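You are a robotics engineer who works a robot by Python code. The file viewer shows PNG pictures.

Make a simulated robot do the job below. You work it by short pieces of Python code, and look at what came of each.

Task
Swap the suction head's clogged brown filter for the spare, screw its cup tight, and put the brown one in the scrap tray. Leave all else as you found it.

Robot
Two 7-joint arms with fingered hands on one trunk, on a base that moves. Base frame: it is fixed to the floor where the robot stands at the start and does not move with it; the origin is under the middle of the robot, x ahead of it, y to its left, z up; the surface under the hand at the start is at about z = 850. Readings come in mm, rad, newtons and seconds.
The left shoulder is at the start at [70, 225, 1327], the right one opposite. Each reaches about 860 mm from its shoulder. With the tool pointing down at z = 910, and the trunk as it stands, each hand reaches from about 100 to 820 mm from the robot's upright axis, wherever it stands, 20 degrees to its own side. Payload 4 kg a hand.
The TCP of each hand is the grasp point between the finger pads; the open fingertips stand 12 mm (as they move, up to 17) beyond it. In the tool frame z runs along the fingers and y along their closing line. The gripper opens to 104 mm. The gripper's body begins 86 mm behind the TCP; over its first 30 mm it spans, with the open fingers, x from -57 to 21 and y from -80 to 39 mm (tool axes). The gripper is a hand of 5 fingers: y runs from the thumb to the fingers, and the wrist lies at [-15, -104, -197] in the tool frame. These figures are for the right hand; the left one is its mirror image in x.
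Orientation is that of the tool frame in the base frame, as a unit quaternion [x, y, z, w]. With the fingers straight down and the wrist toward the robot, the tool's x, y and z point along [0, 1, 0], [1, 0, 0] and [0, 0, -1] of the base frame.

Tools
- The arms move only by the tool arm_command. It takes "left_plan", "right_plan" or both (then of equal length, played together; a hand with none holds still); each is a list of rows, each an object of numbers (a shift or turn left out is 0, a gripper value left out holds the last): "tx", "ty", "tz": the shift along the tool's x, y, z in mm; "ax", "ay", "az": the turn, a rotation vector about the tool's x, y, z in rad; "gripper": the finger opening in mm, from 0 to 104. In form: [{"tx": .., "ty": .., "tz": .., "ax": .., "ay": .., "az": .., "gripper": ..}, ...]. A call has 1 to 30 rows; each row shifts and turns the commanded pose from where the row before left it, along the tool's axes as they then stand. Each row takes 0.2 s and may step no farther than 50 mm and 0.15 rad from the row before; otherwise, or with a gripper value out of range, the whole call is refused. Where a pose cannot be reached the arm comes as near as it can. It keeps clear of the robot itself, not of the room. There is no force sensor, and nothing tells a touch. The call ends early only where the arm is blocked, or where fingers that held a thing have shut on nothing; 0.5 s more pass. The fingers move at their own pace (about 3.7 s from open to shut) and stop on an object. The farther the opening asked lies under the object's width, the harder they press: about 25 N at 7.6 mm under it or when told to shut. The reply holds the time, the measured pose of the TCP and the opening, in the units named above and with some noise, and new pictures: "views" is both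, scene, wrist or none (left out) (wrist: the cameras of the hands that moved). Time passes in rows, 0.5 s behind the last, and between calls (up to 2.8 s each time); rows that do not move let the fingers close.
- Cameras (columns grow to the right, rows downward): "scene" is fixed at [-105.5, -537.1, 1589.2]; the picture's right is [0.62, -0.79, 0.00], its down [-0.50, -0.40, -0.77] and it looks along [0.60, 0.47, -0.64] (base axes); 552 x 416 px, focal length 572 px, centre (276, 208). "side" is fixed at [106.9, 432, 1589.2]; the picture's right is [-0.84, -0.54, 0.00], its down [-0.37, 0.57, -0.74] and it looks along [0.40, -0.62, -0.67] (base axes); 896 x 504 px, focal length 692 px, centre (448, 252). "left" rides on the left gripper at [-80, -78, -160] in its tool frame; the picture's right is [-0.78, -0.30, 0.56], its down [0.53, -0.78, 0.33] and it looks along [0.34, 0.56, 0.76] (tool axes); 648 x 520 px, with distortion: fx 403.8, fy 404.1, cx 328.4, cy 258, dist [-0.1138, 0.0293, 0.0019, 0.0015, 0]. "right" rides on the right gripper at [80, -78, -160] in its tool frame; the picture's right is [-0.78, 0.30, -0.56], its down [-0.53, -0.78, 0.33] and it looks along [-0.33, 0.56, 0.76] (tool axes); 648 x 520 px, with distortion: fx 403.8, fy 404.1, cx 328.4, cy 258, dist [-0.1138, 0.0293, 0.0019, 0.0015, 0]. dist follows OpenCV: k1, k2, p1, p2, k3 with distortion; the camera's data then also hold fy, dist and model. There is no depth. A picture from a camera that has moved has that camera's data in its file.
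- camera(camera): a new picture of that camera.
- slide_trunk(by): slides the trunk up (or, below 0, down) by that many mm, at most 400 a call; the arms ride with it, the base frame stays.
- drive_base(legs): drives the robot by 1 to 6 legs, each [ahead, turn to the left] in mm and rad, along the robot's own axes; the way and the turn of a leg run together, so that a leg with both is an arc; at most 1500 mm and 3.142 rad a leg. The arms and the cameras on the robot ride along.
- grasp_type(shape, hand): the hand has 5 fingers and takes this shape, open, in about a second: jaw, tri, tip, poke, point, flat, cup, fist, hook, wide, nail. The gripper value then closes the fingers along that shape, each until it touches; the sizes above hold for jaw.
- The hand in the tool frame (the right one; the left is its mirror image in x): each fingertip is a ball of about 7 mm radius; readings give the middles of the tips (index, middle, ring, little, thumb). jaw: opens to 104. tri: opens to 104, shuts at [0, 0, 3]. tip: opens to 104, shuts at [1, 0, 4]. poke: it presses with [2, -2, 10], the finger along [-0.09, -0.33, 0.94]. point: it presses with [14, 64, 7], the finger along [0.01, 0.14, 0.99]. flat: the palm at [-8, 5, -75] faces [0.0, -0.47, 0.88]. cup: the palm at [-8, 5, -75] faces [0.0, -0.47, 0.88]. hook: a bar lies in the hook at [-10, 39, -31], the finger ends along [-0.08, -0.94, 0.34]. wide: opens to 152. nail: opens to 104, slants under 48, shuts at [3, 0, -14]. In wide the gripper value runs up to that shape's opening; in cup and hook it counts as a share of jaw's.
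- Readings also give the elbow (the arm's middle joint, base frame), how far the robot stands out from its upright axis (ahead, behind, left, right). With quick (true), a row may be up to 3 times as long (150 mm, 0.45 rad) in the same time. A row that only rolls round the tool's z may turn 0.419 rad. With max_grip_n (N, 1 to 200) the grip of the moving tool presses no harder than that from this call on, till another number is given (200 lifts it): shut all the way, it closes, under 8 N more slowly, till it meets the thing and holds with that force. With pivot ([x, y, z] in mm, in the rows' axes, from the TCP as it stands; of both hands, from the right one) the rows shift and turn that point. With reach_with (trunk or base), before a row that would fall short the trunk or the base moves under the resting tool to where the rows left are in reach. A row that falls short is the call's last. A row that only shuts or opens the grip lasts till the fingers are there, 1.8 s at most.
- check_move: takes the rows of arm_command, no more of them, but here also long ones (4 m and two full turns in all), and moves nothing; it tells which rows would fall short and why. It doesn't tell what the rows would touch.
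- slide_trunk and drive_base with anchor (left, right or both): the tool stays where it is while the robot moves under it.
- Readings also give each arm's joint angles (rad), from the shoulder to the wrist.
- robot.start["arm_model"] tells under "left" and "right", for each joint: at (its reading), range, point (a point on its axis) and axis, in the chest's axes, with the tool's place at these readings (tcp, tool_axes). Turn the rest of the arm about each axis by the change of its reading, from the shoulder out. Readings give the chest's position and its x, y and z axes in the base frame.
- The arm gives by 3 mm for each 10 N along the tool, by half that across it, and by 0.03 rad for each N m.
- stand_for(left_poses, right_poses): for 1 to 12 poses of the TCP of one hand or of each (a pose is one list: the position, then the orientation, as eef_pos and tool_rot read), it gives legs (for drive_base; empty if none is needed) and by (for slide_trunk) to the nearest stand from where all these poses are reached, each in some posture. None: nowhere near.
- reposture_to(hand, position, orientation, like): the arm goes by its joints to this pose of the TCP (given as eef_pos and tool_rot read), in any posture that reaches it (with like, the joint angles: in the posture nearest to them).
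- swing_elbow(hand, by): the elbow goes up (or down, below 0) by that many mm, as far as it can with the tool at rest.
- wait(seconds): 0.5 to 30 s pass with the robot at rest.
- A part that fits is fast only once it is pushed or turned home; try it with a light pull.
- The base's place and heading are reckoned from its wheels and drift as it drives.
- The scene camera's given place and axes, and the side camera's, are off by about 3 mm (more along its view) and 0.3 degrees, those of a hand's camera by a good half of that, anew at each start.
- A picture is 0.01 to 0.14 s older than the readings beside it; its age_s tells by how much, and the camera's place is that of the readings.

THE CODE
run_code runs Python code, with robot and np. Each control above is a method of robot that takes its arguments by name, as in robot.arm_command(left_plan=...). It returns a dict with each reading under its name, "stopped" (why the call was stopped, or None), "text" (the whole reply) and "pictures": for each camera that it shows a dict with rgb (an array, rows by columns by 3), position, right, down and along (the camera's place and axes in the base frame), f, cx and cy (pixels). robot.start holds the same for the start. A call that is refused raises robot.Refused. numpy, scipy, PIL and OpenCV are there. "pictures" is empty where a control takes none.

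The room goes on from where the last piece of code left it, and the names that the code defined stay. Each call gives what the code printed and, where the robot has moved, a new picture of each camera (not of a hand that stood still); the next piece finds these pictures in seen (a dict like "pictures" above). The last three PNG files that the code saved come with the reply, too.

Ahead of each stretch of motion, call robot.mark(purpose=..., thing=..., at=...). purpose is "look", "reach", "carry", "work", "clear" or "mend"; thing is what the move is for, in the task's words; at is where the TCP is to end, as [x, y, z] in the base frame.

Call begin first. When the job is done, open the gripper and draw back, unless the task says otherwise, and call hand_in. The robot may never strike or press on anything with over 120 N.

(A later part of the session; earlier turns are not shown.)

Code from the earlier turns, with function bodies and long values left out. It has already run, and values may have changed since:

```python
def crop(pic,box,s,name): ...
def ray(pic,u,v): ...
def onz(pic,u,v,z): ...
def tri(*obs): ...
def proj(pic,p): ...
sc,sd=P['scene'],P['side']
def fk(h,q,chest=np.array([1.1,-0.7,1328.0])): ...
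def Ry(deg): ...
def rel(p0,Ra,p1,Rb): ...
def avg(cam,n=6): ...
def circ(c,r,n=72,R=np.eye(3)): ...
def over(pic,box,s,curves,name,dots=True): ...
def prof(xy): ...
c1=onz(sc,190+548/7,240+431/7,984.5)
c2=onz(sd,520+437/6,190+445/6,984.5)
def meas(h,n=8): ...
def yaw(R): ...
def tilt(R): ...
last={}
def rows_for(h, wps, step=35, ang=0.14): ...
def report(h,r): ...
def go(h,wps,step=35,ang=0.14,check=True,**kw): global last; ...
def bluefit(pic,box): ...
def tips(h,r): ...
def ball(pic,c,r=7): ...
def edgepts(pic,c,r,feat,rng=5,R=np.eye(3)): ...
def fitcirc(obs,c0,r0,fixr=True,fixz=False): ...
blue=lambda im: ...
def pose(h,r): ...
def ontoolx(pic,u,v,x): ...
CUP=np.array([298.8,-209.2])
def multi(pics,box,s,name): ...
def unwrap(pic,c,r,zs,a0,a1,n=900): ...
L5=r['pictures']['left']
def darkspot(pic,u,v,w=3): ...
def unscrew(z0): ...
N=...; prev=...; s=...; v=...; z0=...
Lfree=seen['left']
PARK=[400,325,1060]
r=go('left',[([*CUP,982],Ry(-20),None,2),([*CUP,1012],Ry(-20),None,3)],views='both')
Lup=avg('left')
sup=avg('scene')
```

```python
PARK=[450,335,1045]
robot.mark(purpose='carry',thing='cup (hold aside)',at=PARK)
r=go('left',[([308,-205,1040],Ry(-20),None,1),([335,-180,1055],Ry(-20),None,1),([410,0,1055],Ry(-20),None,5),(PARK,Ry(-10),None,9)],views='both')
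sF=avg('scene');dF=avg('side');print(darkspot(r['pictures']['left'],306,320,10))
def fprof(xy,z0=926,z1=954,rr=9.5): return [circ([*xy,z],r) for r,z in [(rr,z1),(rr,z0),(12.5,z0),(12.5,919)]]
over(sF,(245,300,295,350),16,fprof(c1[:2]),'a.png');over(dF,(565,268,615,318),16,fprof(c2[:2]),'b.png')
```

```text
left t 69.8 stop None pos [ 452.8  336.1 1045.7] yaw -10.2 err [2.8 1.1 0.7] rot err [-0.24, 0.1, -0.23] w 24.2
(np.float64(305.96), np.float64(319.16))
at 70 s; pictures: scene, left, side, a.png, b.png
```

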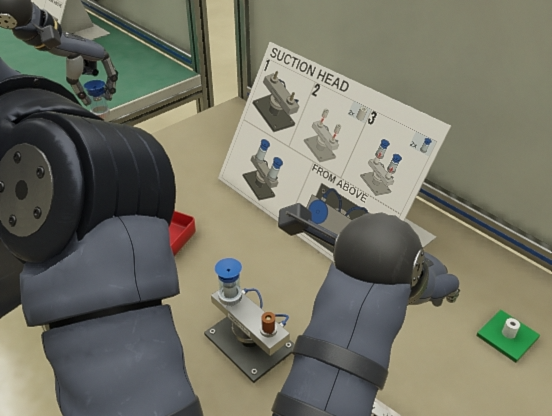

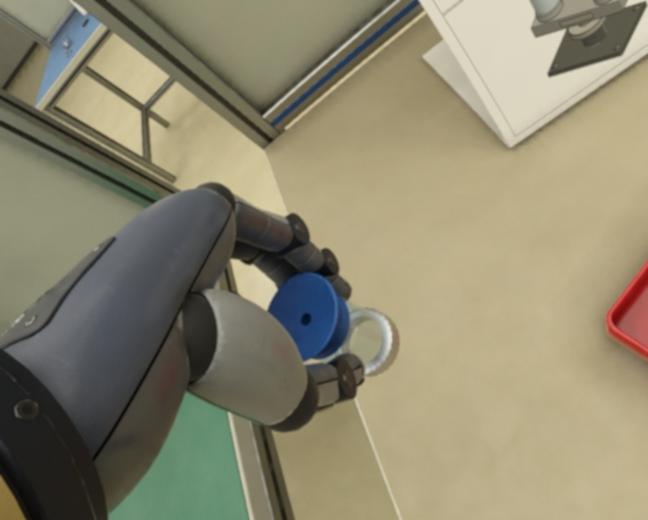

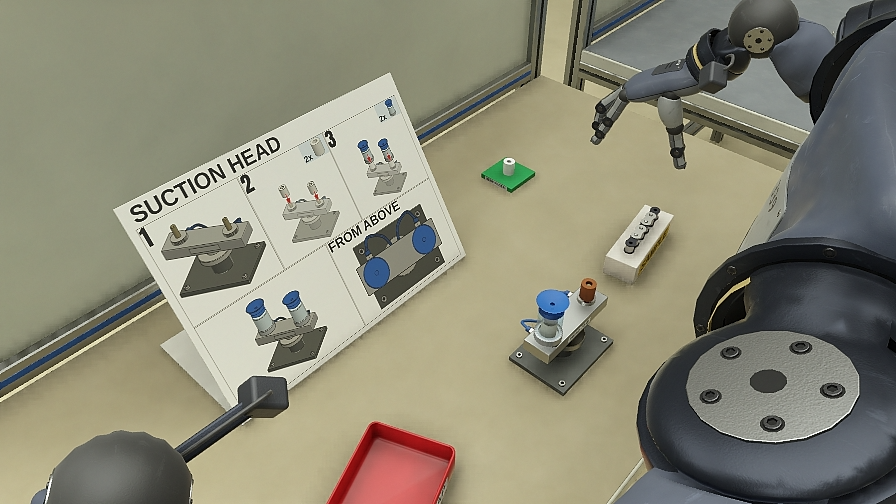

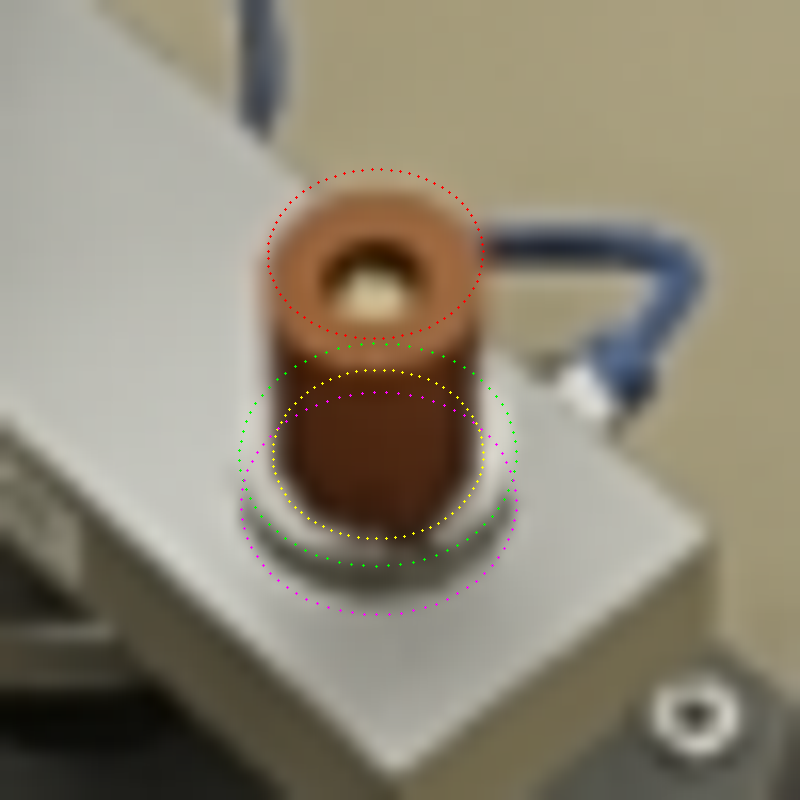

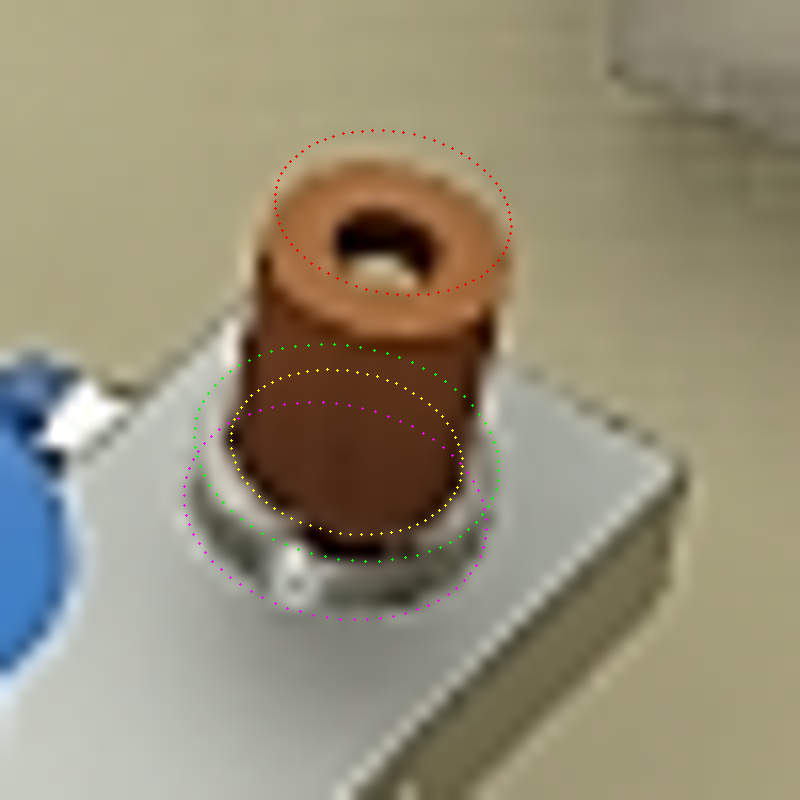

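```python
F=np.array([298.7,-209.0])
wps=[([345,-335,1030],Ry(24),40),([318,-245,1000],Ry(50),40),([*F,978],Ry(60),40)]
rows,_=rows_for('right',wps+[([*F,944],Ry(60),40)]);t=robot.check_move(right_plan=rows)['text'];print(t)
if t.startswith('every'):
    robot.mark(purpose='reach',thing='brown filter',at=[*F,944])
    r=robot.grasp_type(shape='tri',hand='right');report('right',r);report('left',r)
    r=go('right',wps,views='both');print(r['right_fingertips']);R1=avg('right');rR1=r
    T=tips('right',r)
    over(R1,(220,240,380,420),5,fprof(F,925.5,950,10)+[ball(R1,t) for t in T],'a.png')
```

```text
every row is in reach
right fingertips at the last pose, as now bent (base frame): [[322.0, -155.0, 941.0], [338.0, -163.0, 940.0], [352.0, -172.0, 944.0], [364.0, -181.0, 963.0], [269.0, -260.0, 942.0]]
right t 70.7 stop None pos [ 320.1 -382.5 1054.6] yaw -0.1 err [-0.1 -0.4  0.2] rot err [0.0, 0.0, -0.08] w 102.2
left t 70.7 stop None pos [ 453.9  336.2 1046.1] yaw -10.1 err [3.9 1.2 1.1] rot err [-0.24, 0.1, -0.14] w 24.3
right t 73.0 stop None pos [ 299.8 -208.2  977.7] yaw 60.2 err [ 1.1  0.8 -0.3] rot err [0.19, -0.17, 0.2] w 39.8
[[9.2, 26.7, 3.8], [-8.2, 26.3, 3.2], [-25.4, -6.4, -55.1], [-35.9, -7.6, -60.9], [0.2, -28.2, 2.6]]
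at 73 s; pictures: scene, right, side, a.png
```

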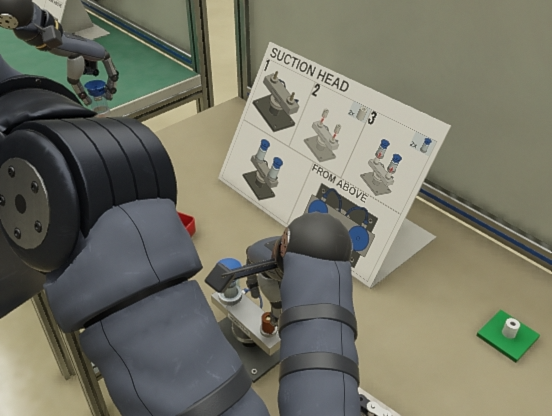

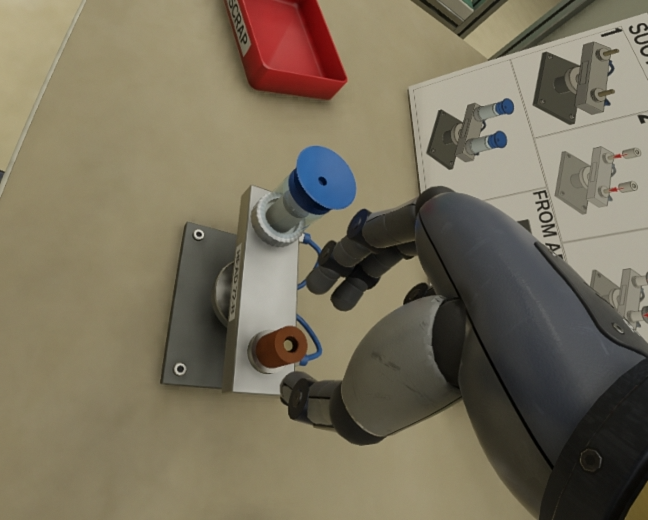

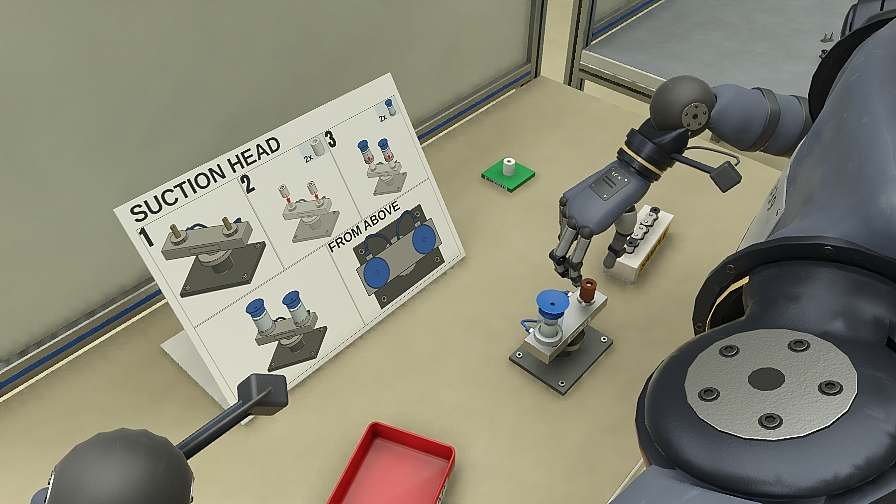

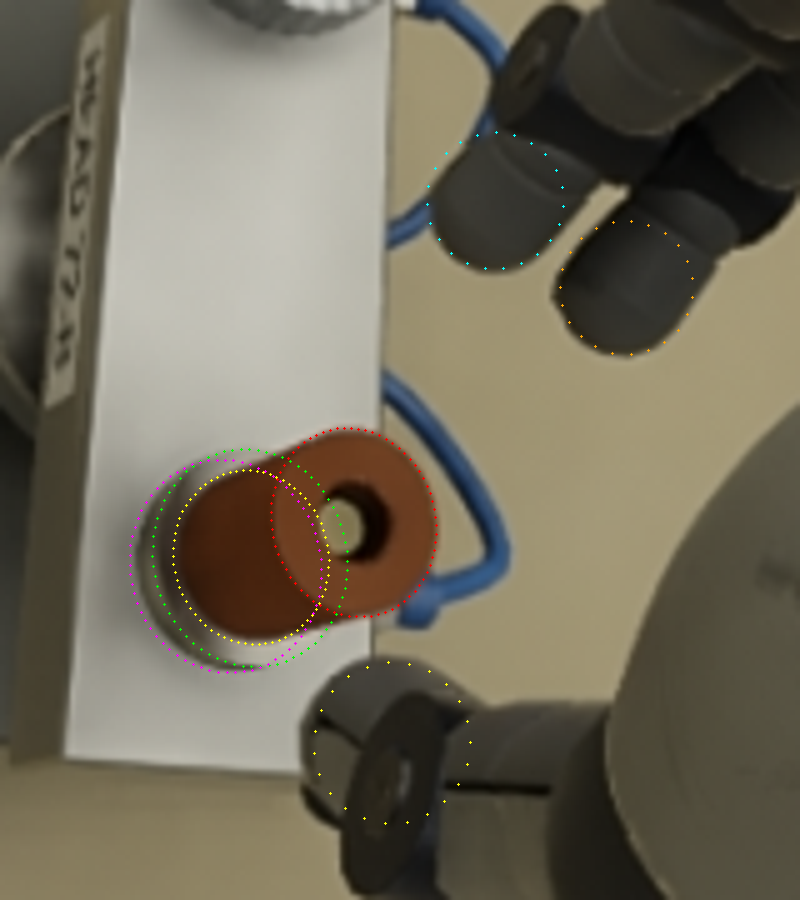

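```python
FC=F+[-0.9,-0.6]
r=go('right',[([*FC,944],Ry(60),32,3)],views='wrist');R2=avg('right');rR2=r
r=go('right',[([*FC,944],Ry(60),8,1),([*FC,944],Ry(60),None,1)],views='wrist',max_grip_n=15);R3=avg('right');rR3=r;print(r['right_fingertips'])
sG=avg('scene');dG=avg('side')
multi([R2,R3],(240,260,380,400),6,'a.png');multi([dF,dG],(565,268,615,318),12,'b.png')
```

```text
right t 74.1 stop None pos [ 297.3 -208.5  944. ] yaw 60.1 err [-0.5  1.1  0. ] rot err [0.0, 0.0, 0.09] w 31.4
right t 75.4 stop None pos [ 296.8 -208.8  944.2] yaw 60.1 err [-1.   0.8  0.2] rot err [-0.03, -0.11, 0.09] w 13.8
[[9.0, 11.8, 3.0], [-10.2, 12.9, 3.3], [-25.0, -6.6, -61.6], [-35.9, -6.7, -66.6], [0.1, -12.9, 2.4]]
at 75 s; pictures: scene, right, side, a.png, b.png
```

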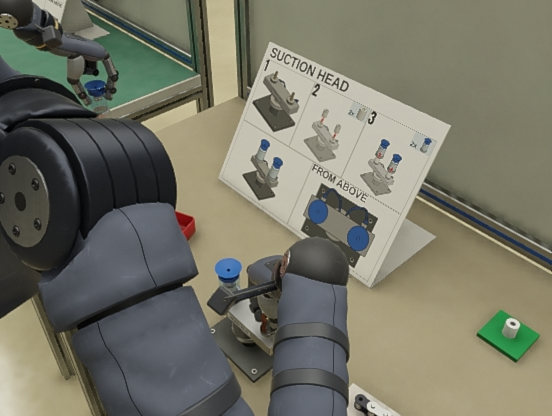

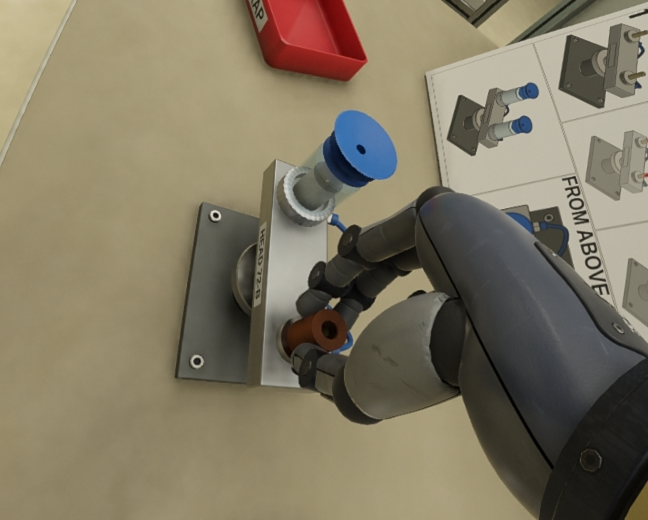

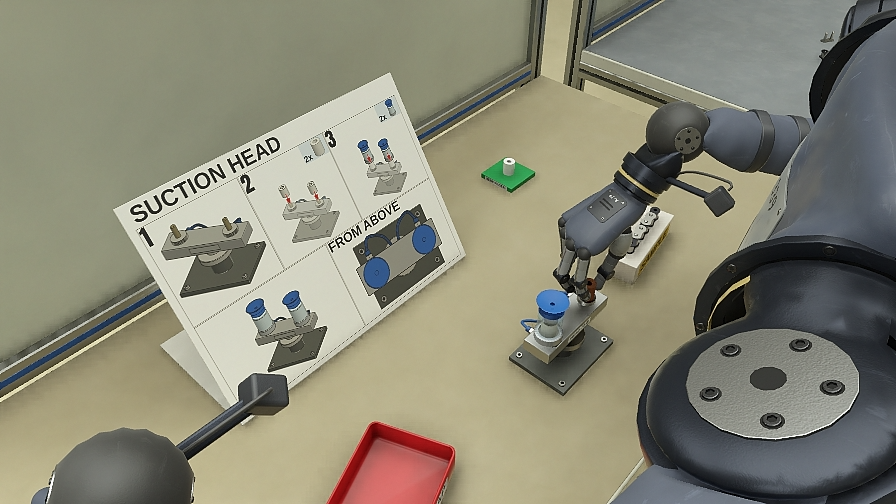

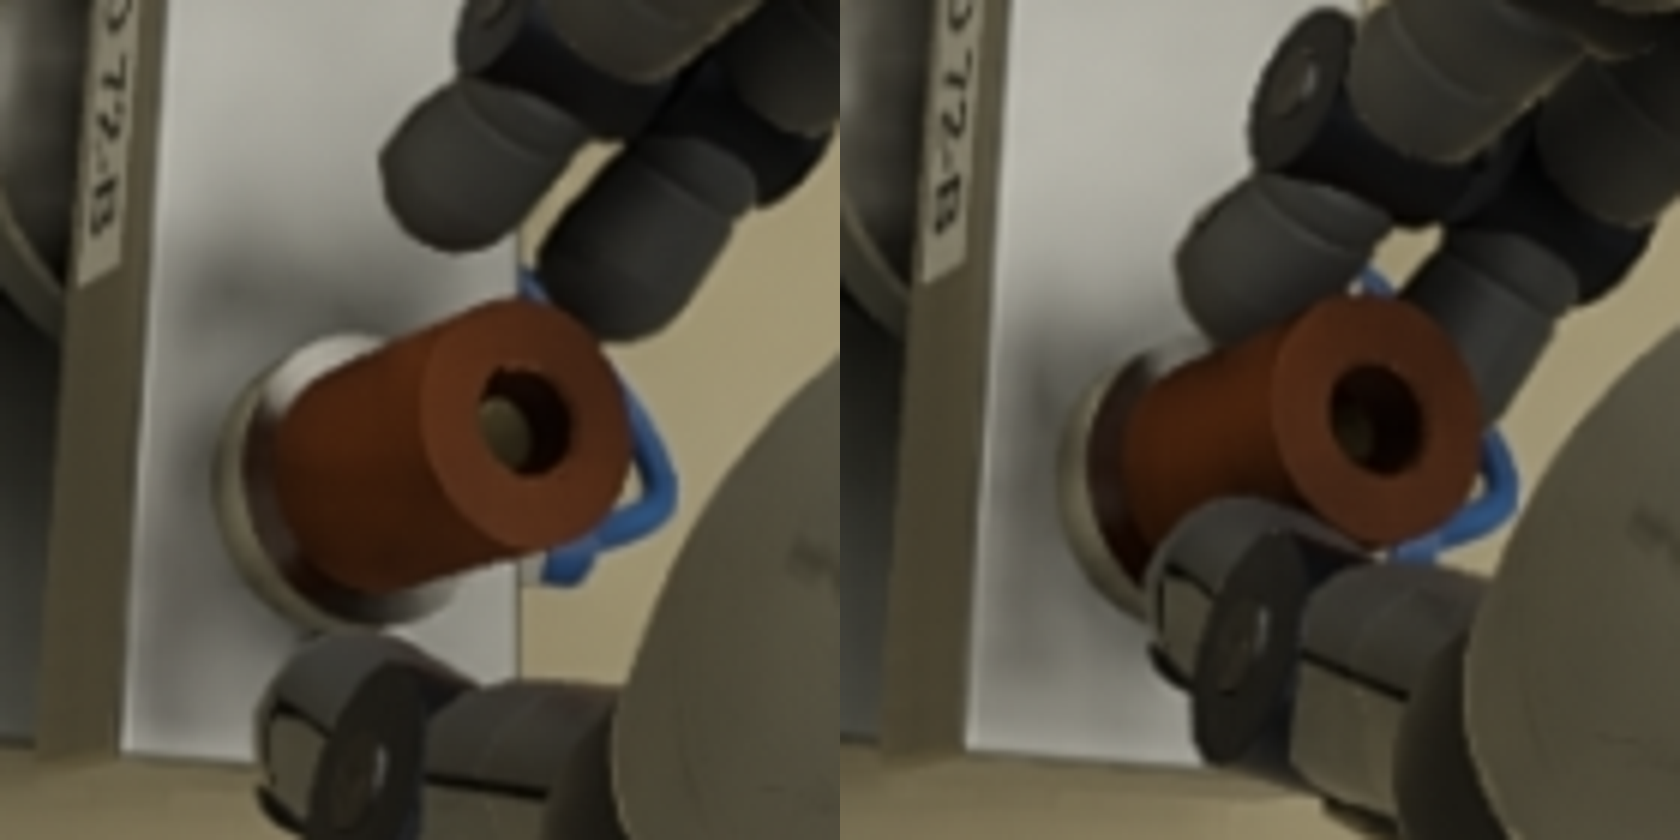

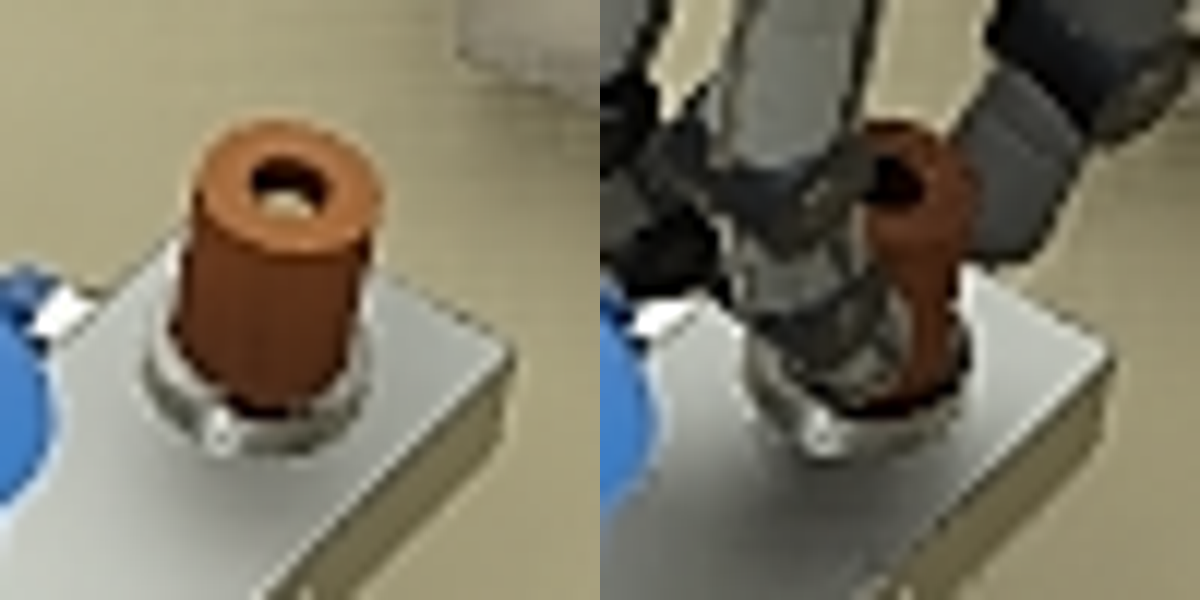

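```python
robot.mark(purpose='carry',thing='brown filter to the scrap tray',at=[395,125,878])
r=go('right',[([*(FC+[0.4,0]),954],Ry(60),None,2),([*(FC+[0.4,0]),978],Ry(60),None,3)],views='wrist');R4=avg('right');rR4=r;print(r['right_fingertips'])
sH=avg('scene');dH=avg('side')
multi([R3,R4],(240,260,380,400),6,'a.png');multi([dG,dH],(565,248,615,318),12,'b.png')
# tray
for uv in [(252,60),(348,80),(316,0),(234,0)]: print('rim',onz(R1,*uv,886))
for uv in [(252,88),(330,99)]: print('foot',onz(R1,*uv,850))
print('far',onz(seen['left'] if 'left' in seen else avg('left'),607,318,886))
crop(R1,(200,0,380,120),5,'c.png')
```

```text
right t 76.9 stop None pos [ 299.3 -209.1  978.8] yaw 60.1 err [1.1 0.5 0.8] rot err [-0.03, -0.11, 0.09] w 13.9
[[8.8, 13.1, 3.7], [-9.7, 13.2, 2.1], [-24.6, -3.8, -65.8], [-36.9, -6.4, -71.4], [0.1, -12.9, 2.4]]
rim [322.5  59.  886. ]
rim [438.7  82.7 886. ]
rim [412.3 197.3 886. ]
rim [306.9 132.9 886. ]
foot [339.2  61.8 850. ]
foot [439.6  84.5 850. ]
far [412.9 221.9 886. ]
at 77 s; pictures: scene, right, side, a.png, b.png, c.png
```

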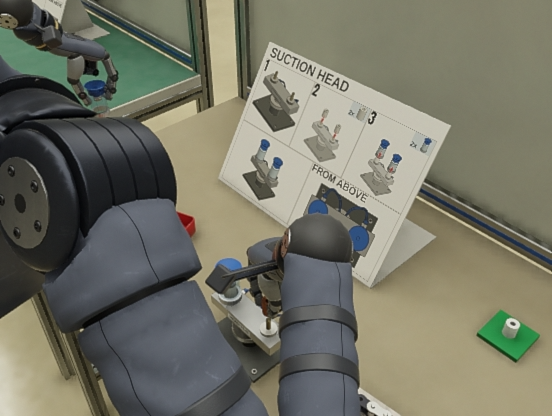

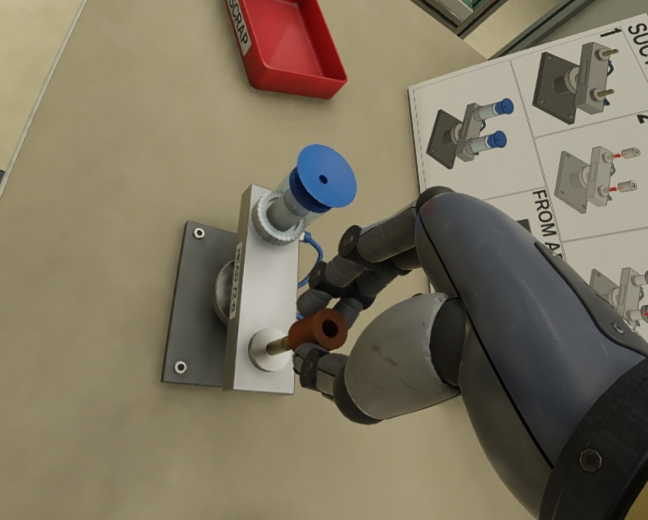

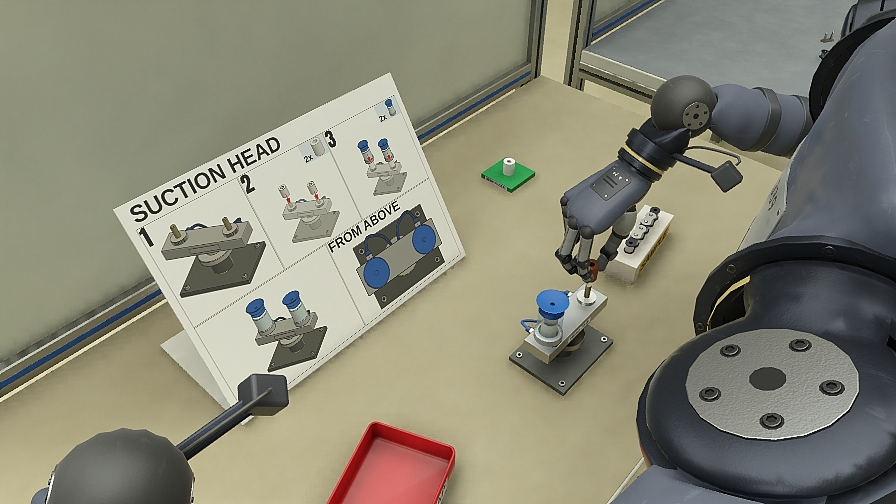

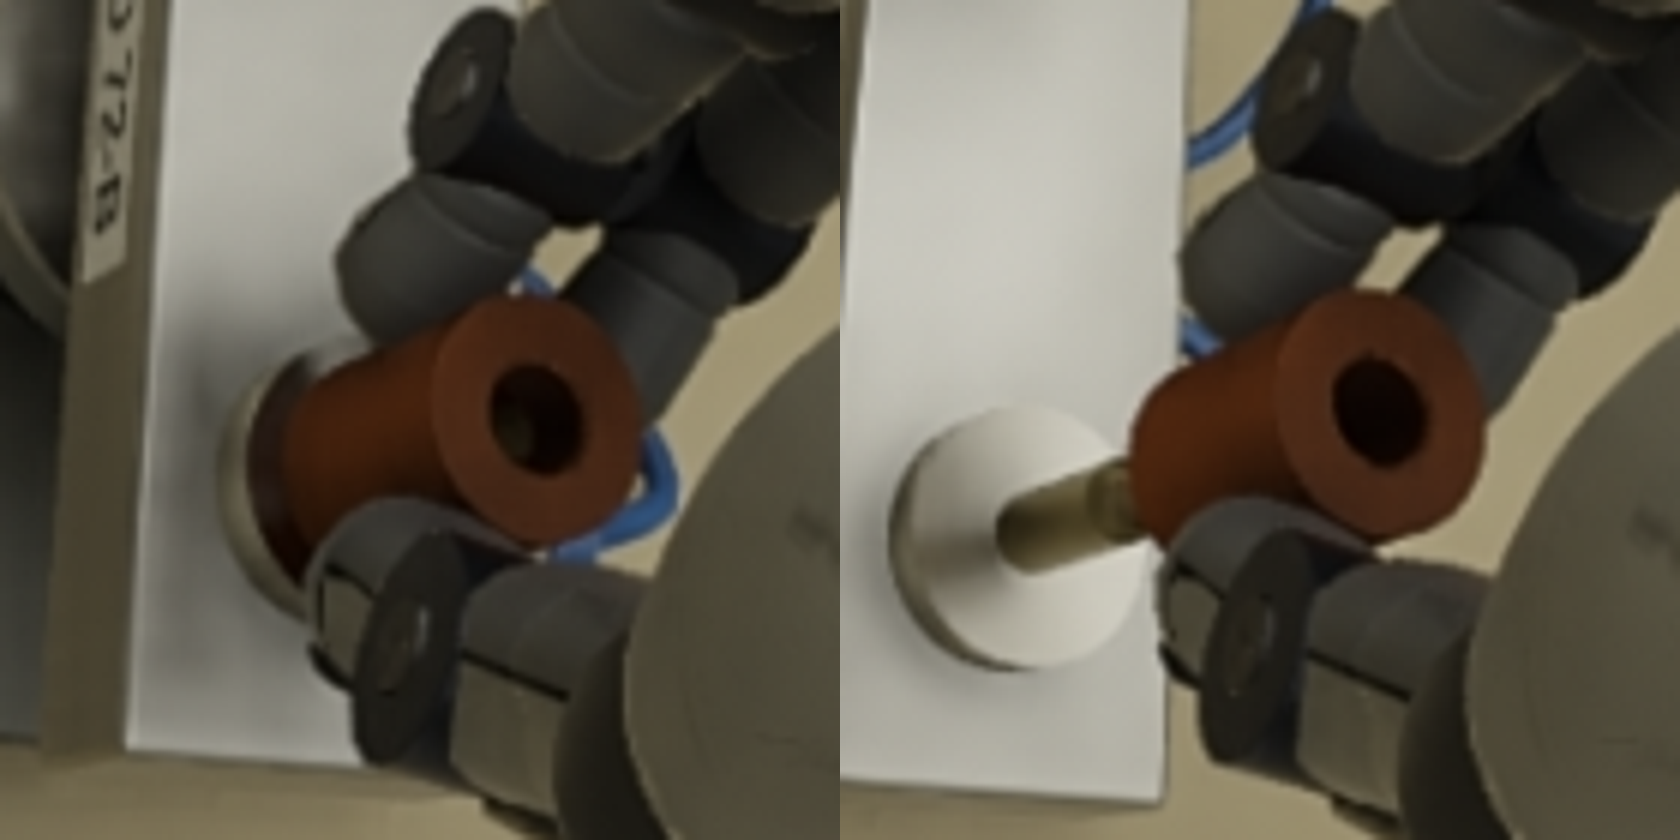

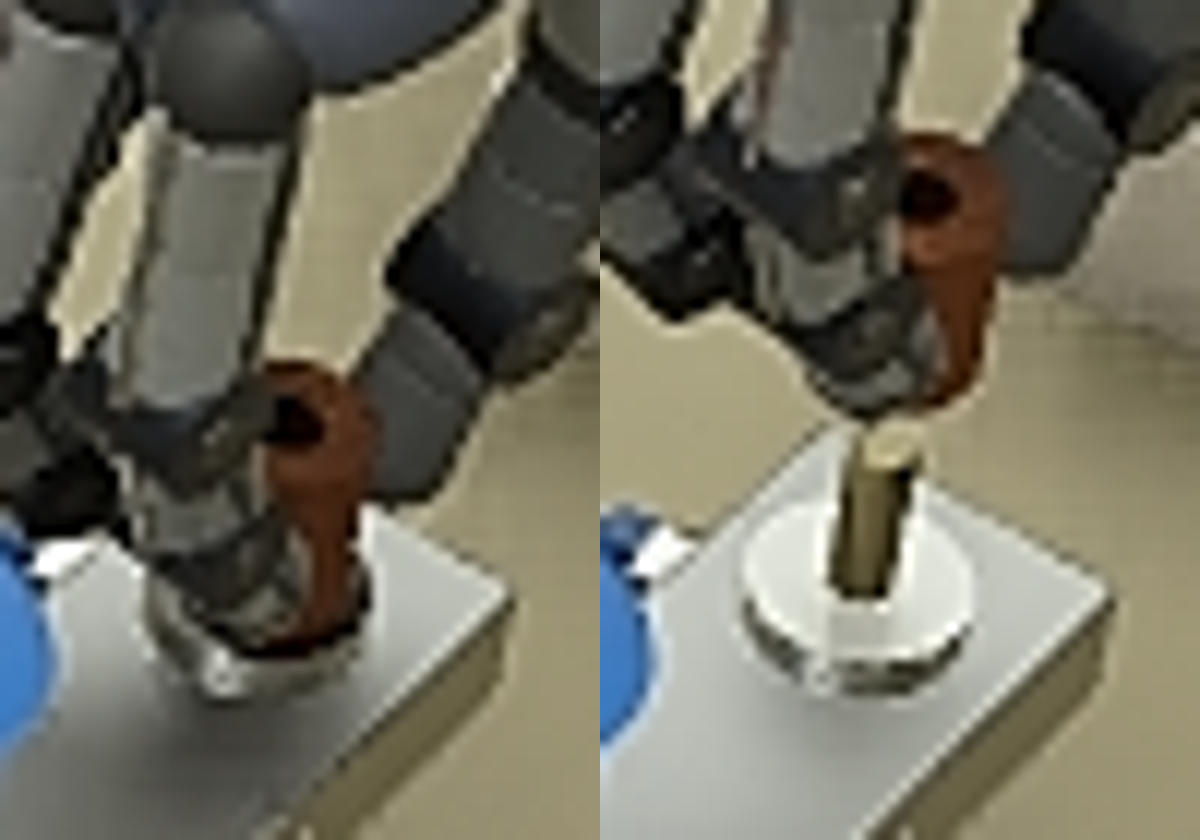

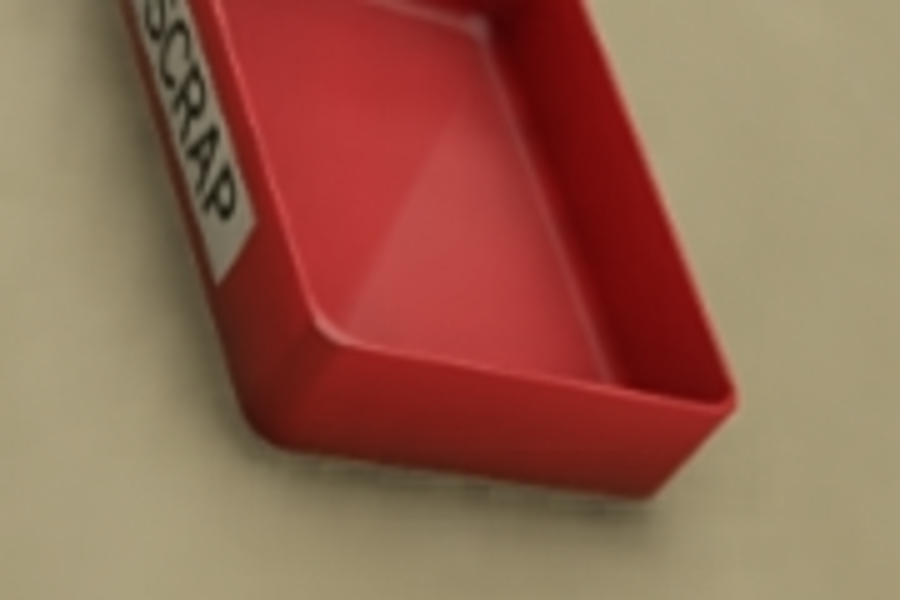

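```python
TR_=[372,132]
robot.mark(purpose='carry',thing='brown filter to the scrap tray',at=[*TR_,873])
r=go('right',[([325,-212,1002],Ry(60),None,1),([360,-190,1018],Ry(60),None,1),([385,-110,1020],Ry(62),None,2),([380,50,985],Ry(68),None,4),([374,115,940],Ry(70),None,2),([*TR_,905],Ry(70),None,1),([*TR_,880],Ry(70),None,1),([*TR_,873],Ry(70),None,1)],views='wrist')
print(r['right_fingertips']);R5=avg('right')
multi([R4,R5],(240,260,380,400),6,'a.png')
```

```text
right t 79.9 stop None pos [370.8 132.9 872. ] yaw 69.9 err [-1.2  0.9 -1. ] rot err [0.27, 0.19, -0.15] w 13.9
[[9.4, 11.6, 3.6], [-9.7, 13.2, 2.1], [-24.6, -3.8, -65.8], [-36.9, -6.4, -71.4], [-1.0, -13.1, 2.2]]
at 80 s; pictures: scene, right, side, a.png
```

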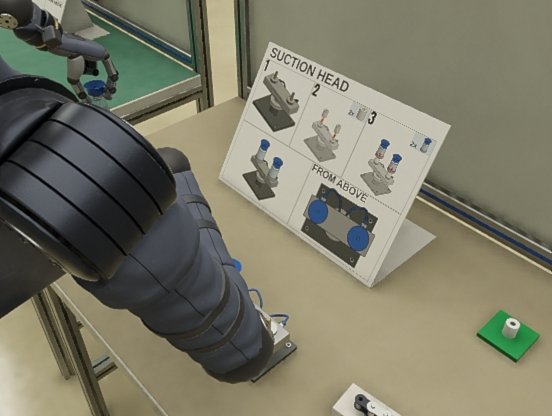

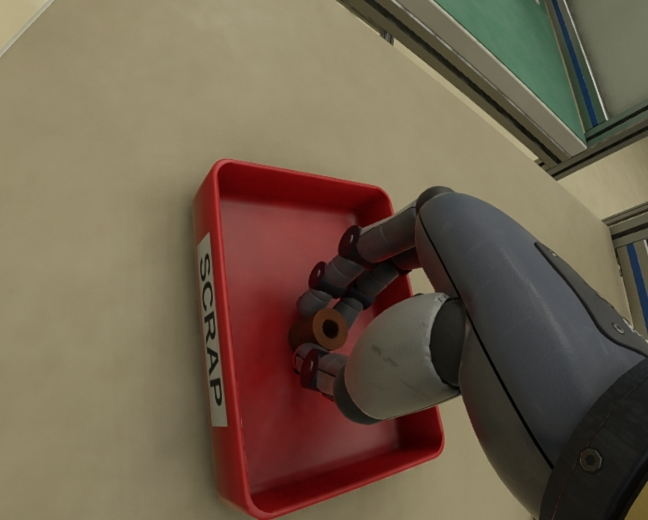

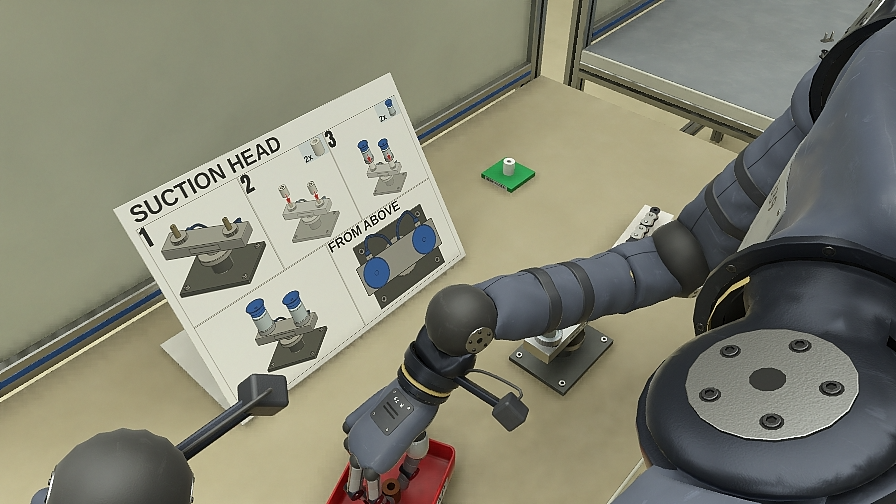

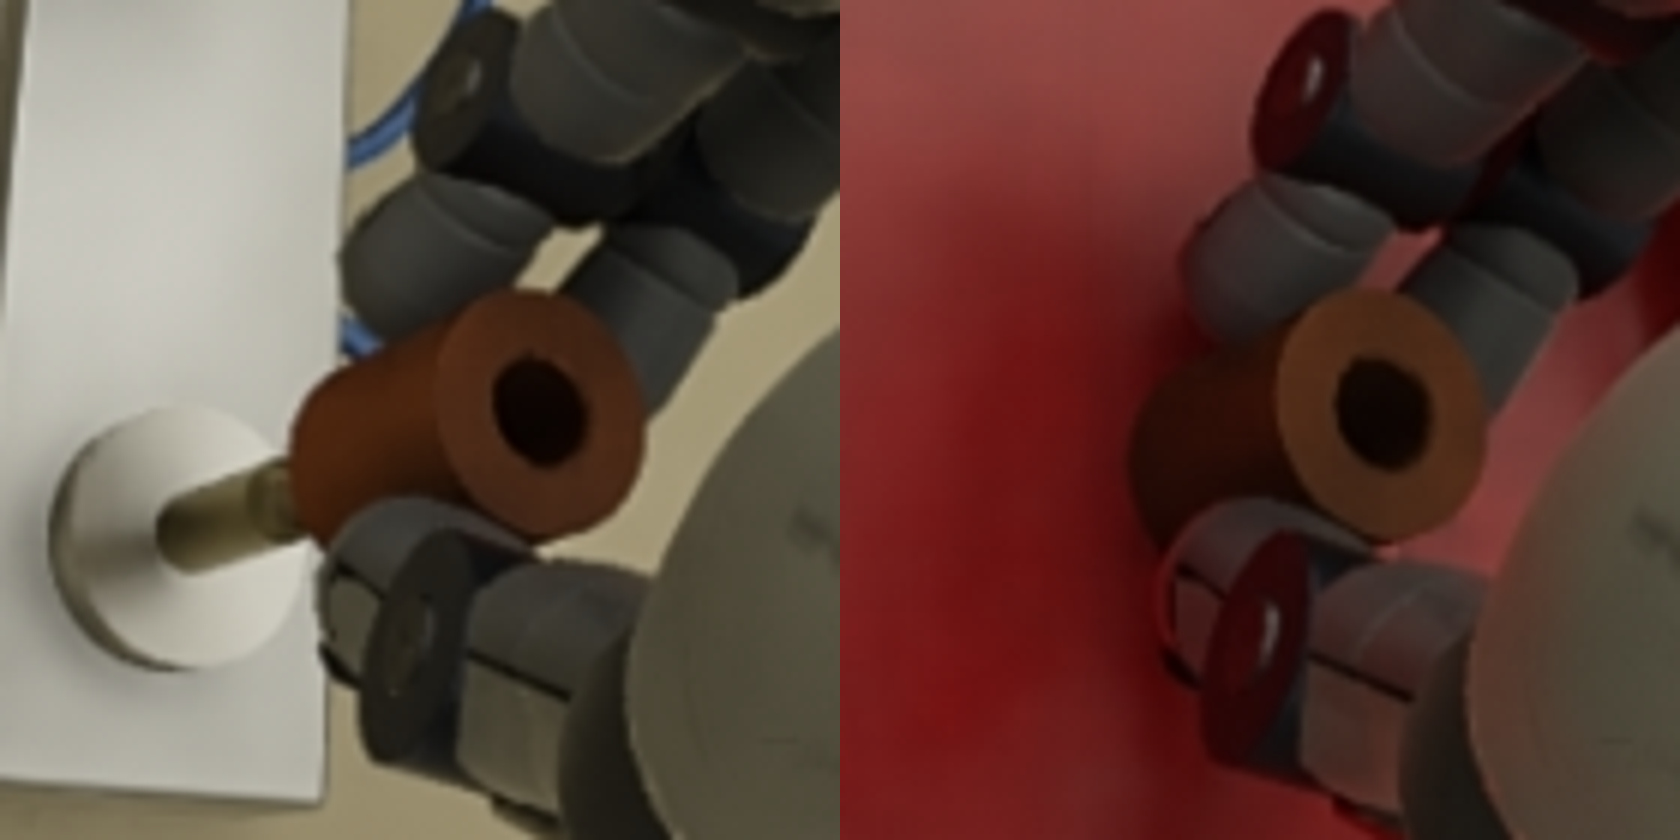

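```python
print('elbow',last['right_elbow'])
print('table back',onz(sd,541,76,850),onz(sd,425,145,850),'right edge',onz(sd,780,172,850))
SP=np.array([564.3,-478.0])
robot.mark(purpose='clear',thing='brown filter',at=[373,128,930])
r=go('right',[([*TR_,872],Ry(70),34,1),([*TR_,872],Ry(70),34,1),([*TR_,895],Ry(70),None,1),([373,126,935],Ry(70),None,1)],views='wrist')
crop(r['pictures']['right'],(150,150,500,520),2,'b.png')
robot.mark(purpose='reach',thing='spare filter',at=[*SP,880])
r=go('right',[([378,100,970],Ry(66),None,1),([392,0,1015],Ry(58),None,3),([415,-200,1020],Ry(44),None,5),([470,-370,1000],Ry(30),None,4),([548,-462,955],Ry(21),None,3),([*SP,920],Ry(20),None,1)],views='wrist')
R6=avg('right');rR6=r
over(R6,(200,260,380,440),5,[circ([*SP,886],10),circ([*SP,860],10)],'a.png')
```

```text
elbow [197.5, -238.9, 1022.6]
table back [ 687.7 -843.1  850. ] [ 749.  -480.4  850. ] right edge [ 158.3 -757.9  850. ]
right t 82.0 stop None pos [373.7 126.5 934. ] yaw 69.7 err [ 0.7  0.5 -1. ] rot err [0.34, -0.06, -0.28] w 35.6
right t 86.0 stop None pos [ 562.6 -475.2  920. ] yaw 19.8 err [-1.7  2.8  0. ] rot err [-0.07, -0.09, -0.21] w 35.6
at 86 s; pictures: scene, right, side, b.png, a.png
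```

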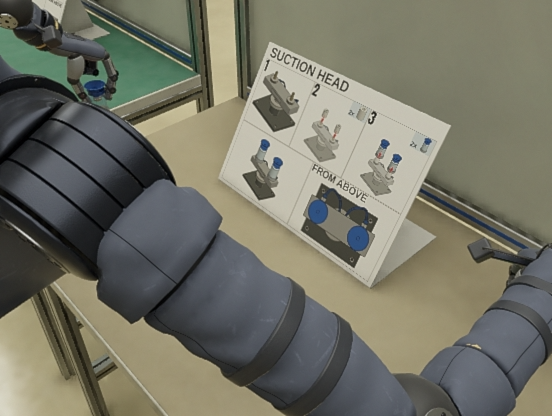

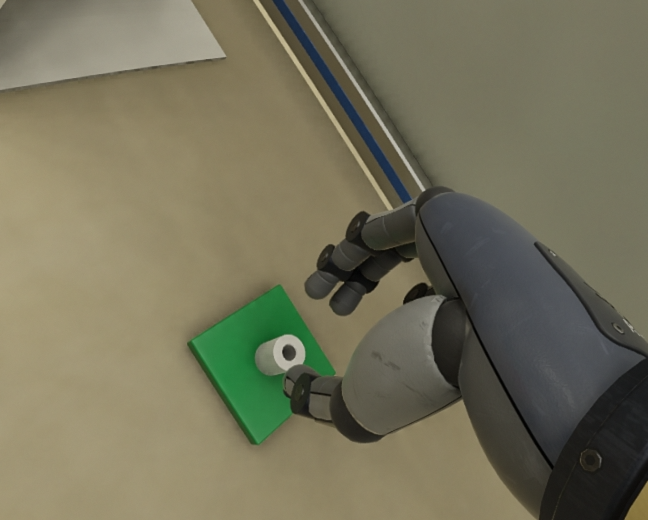

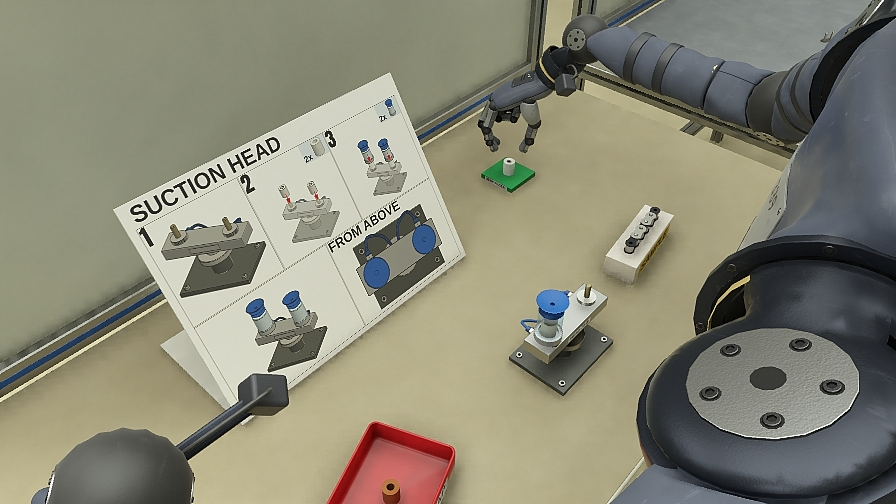

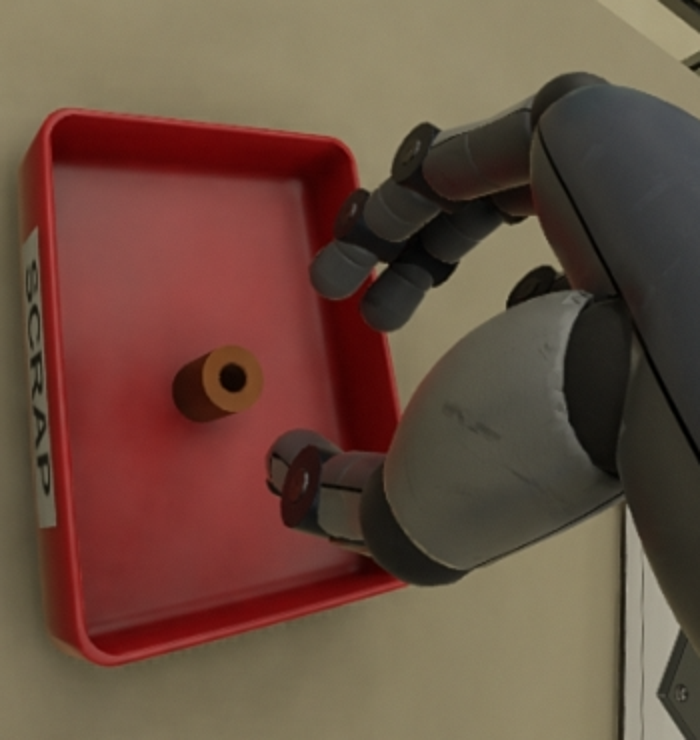

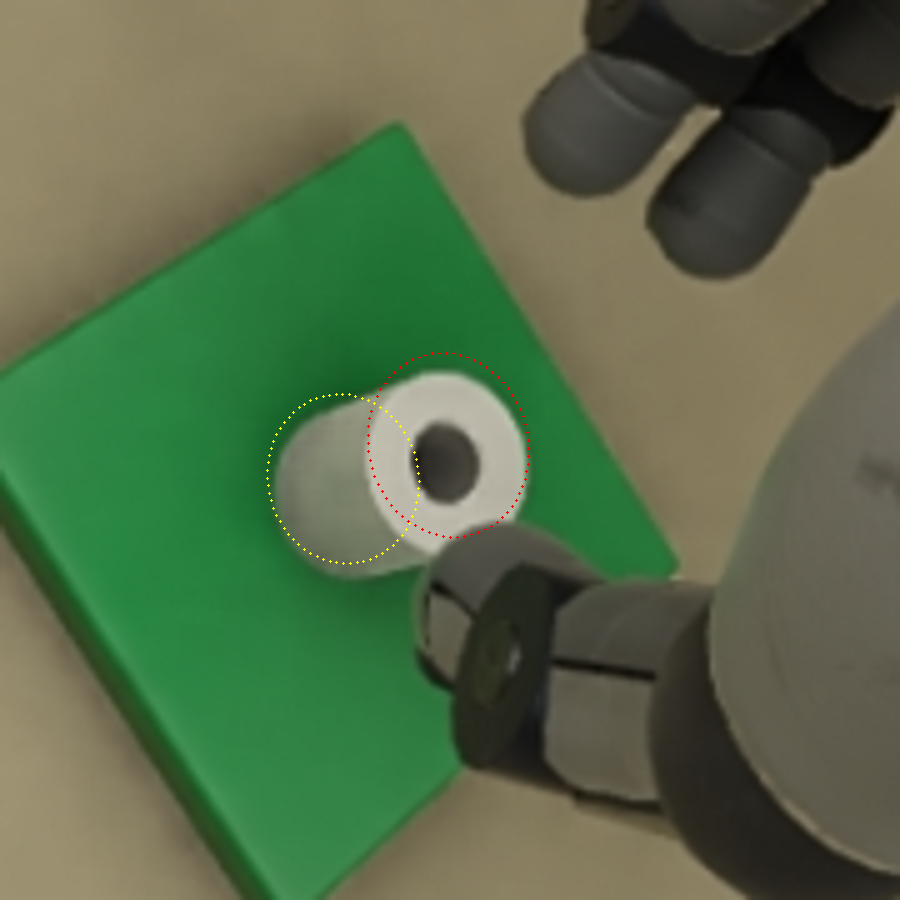

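```python
for z in (883,884.5,886): print(onz(R6,289.4,352.6,z))
white=lambda im: im[...,0]
E=edgepts(R6,onz(R6,289.4,352.6,884.5),10,white,3);print(fitcirc([(R6,E)],onz(R6,289.4,352.6,884.5),10))
q=onz(R6,289.4,352.6,884.5);d=q[:2]-np.array(rR6['right_eef_pos'])[:2];print(d)
SC_=SP+d
r=go('right',[([*SC_,903],Ry(20),None,1),([*SC_,879],Ry(20),None,2)],views='wrist');R7=avg('right');rR7=r
multi([R2,R7],(240,260,380,400),6,'a.png')
```

```text
[ 564. -480.  883.]
[ 563.3 -479.5  884.5]
[ 562.5 -479.1  886. ]
([563.07, -479.42, 885.11, 10.0], np.float64(0.05), 64)
[ 0.7 -4.3]
right t 87.1 stop None pos [ 565.2 -481.2  878.2] yaw 19.8 err [ 0.2  1.1 -0.8] rot err [-0.16, -0.03, -0.21] w 35.6
at 87 s; pictures: scene, right, side, a.png
```

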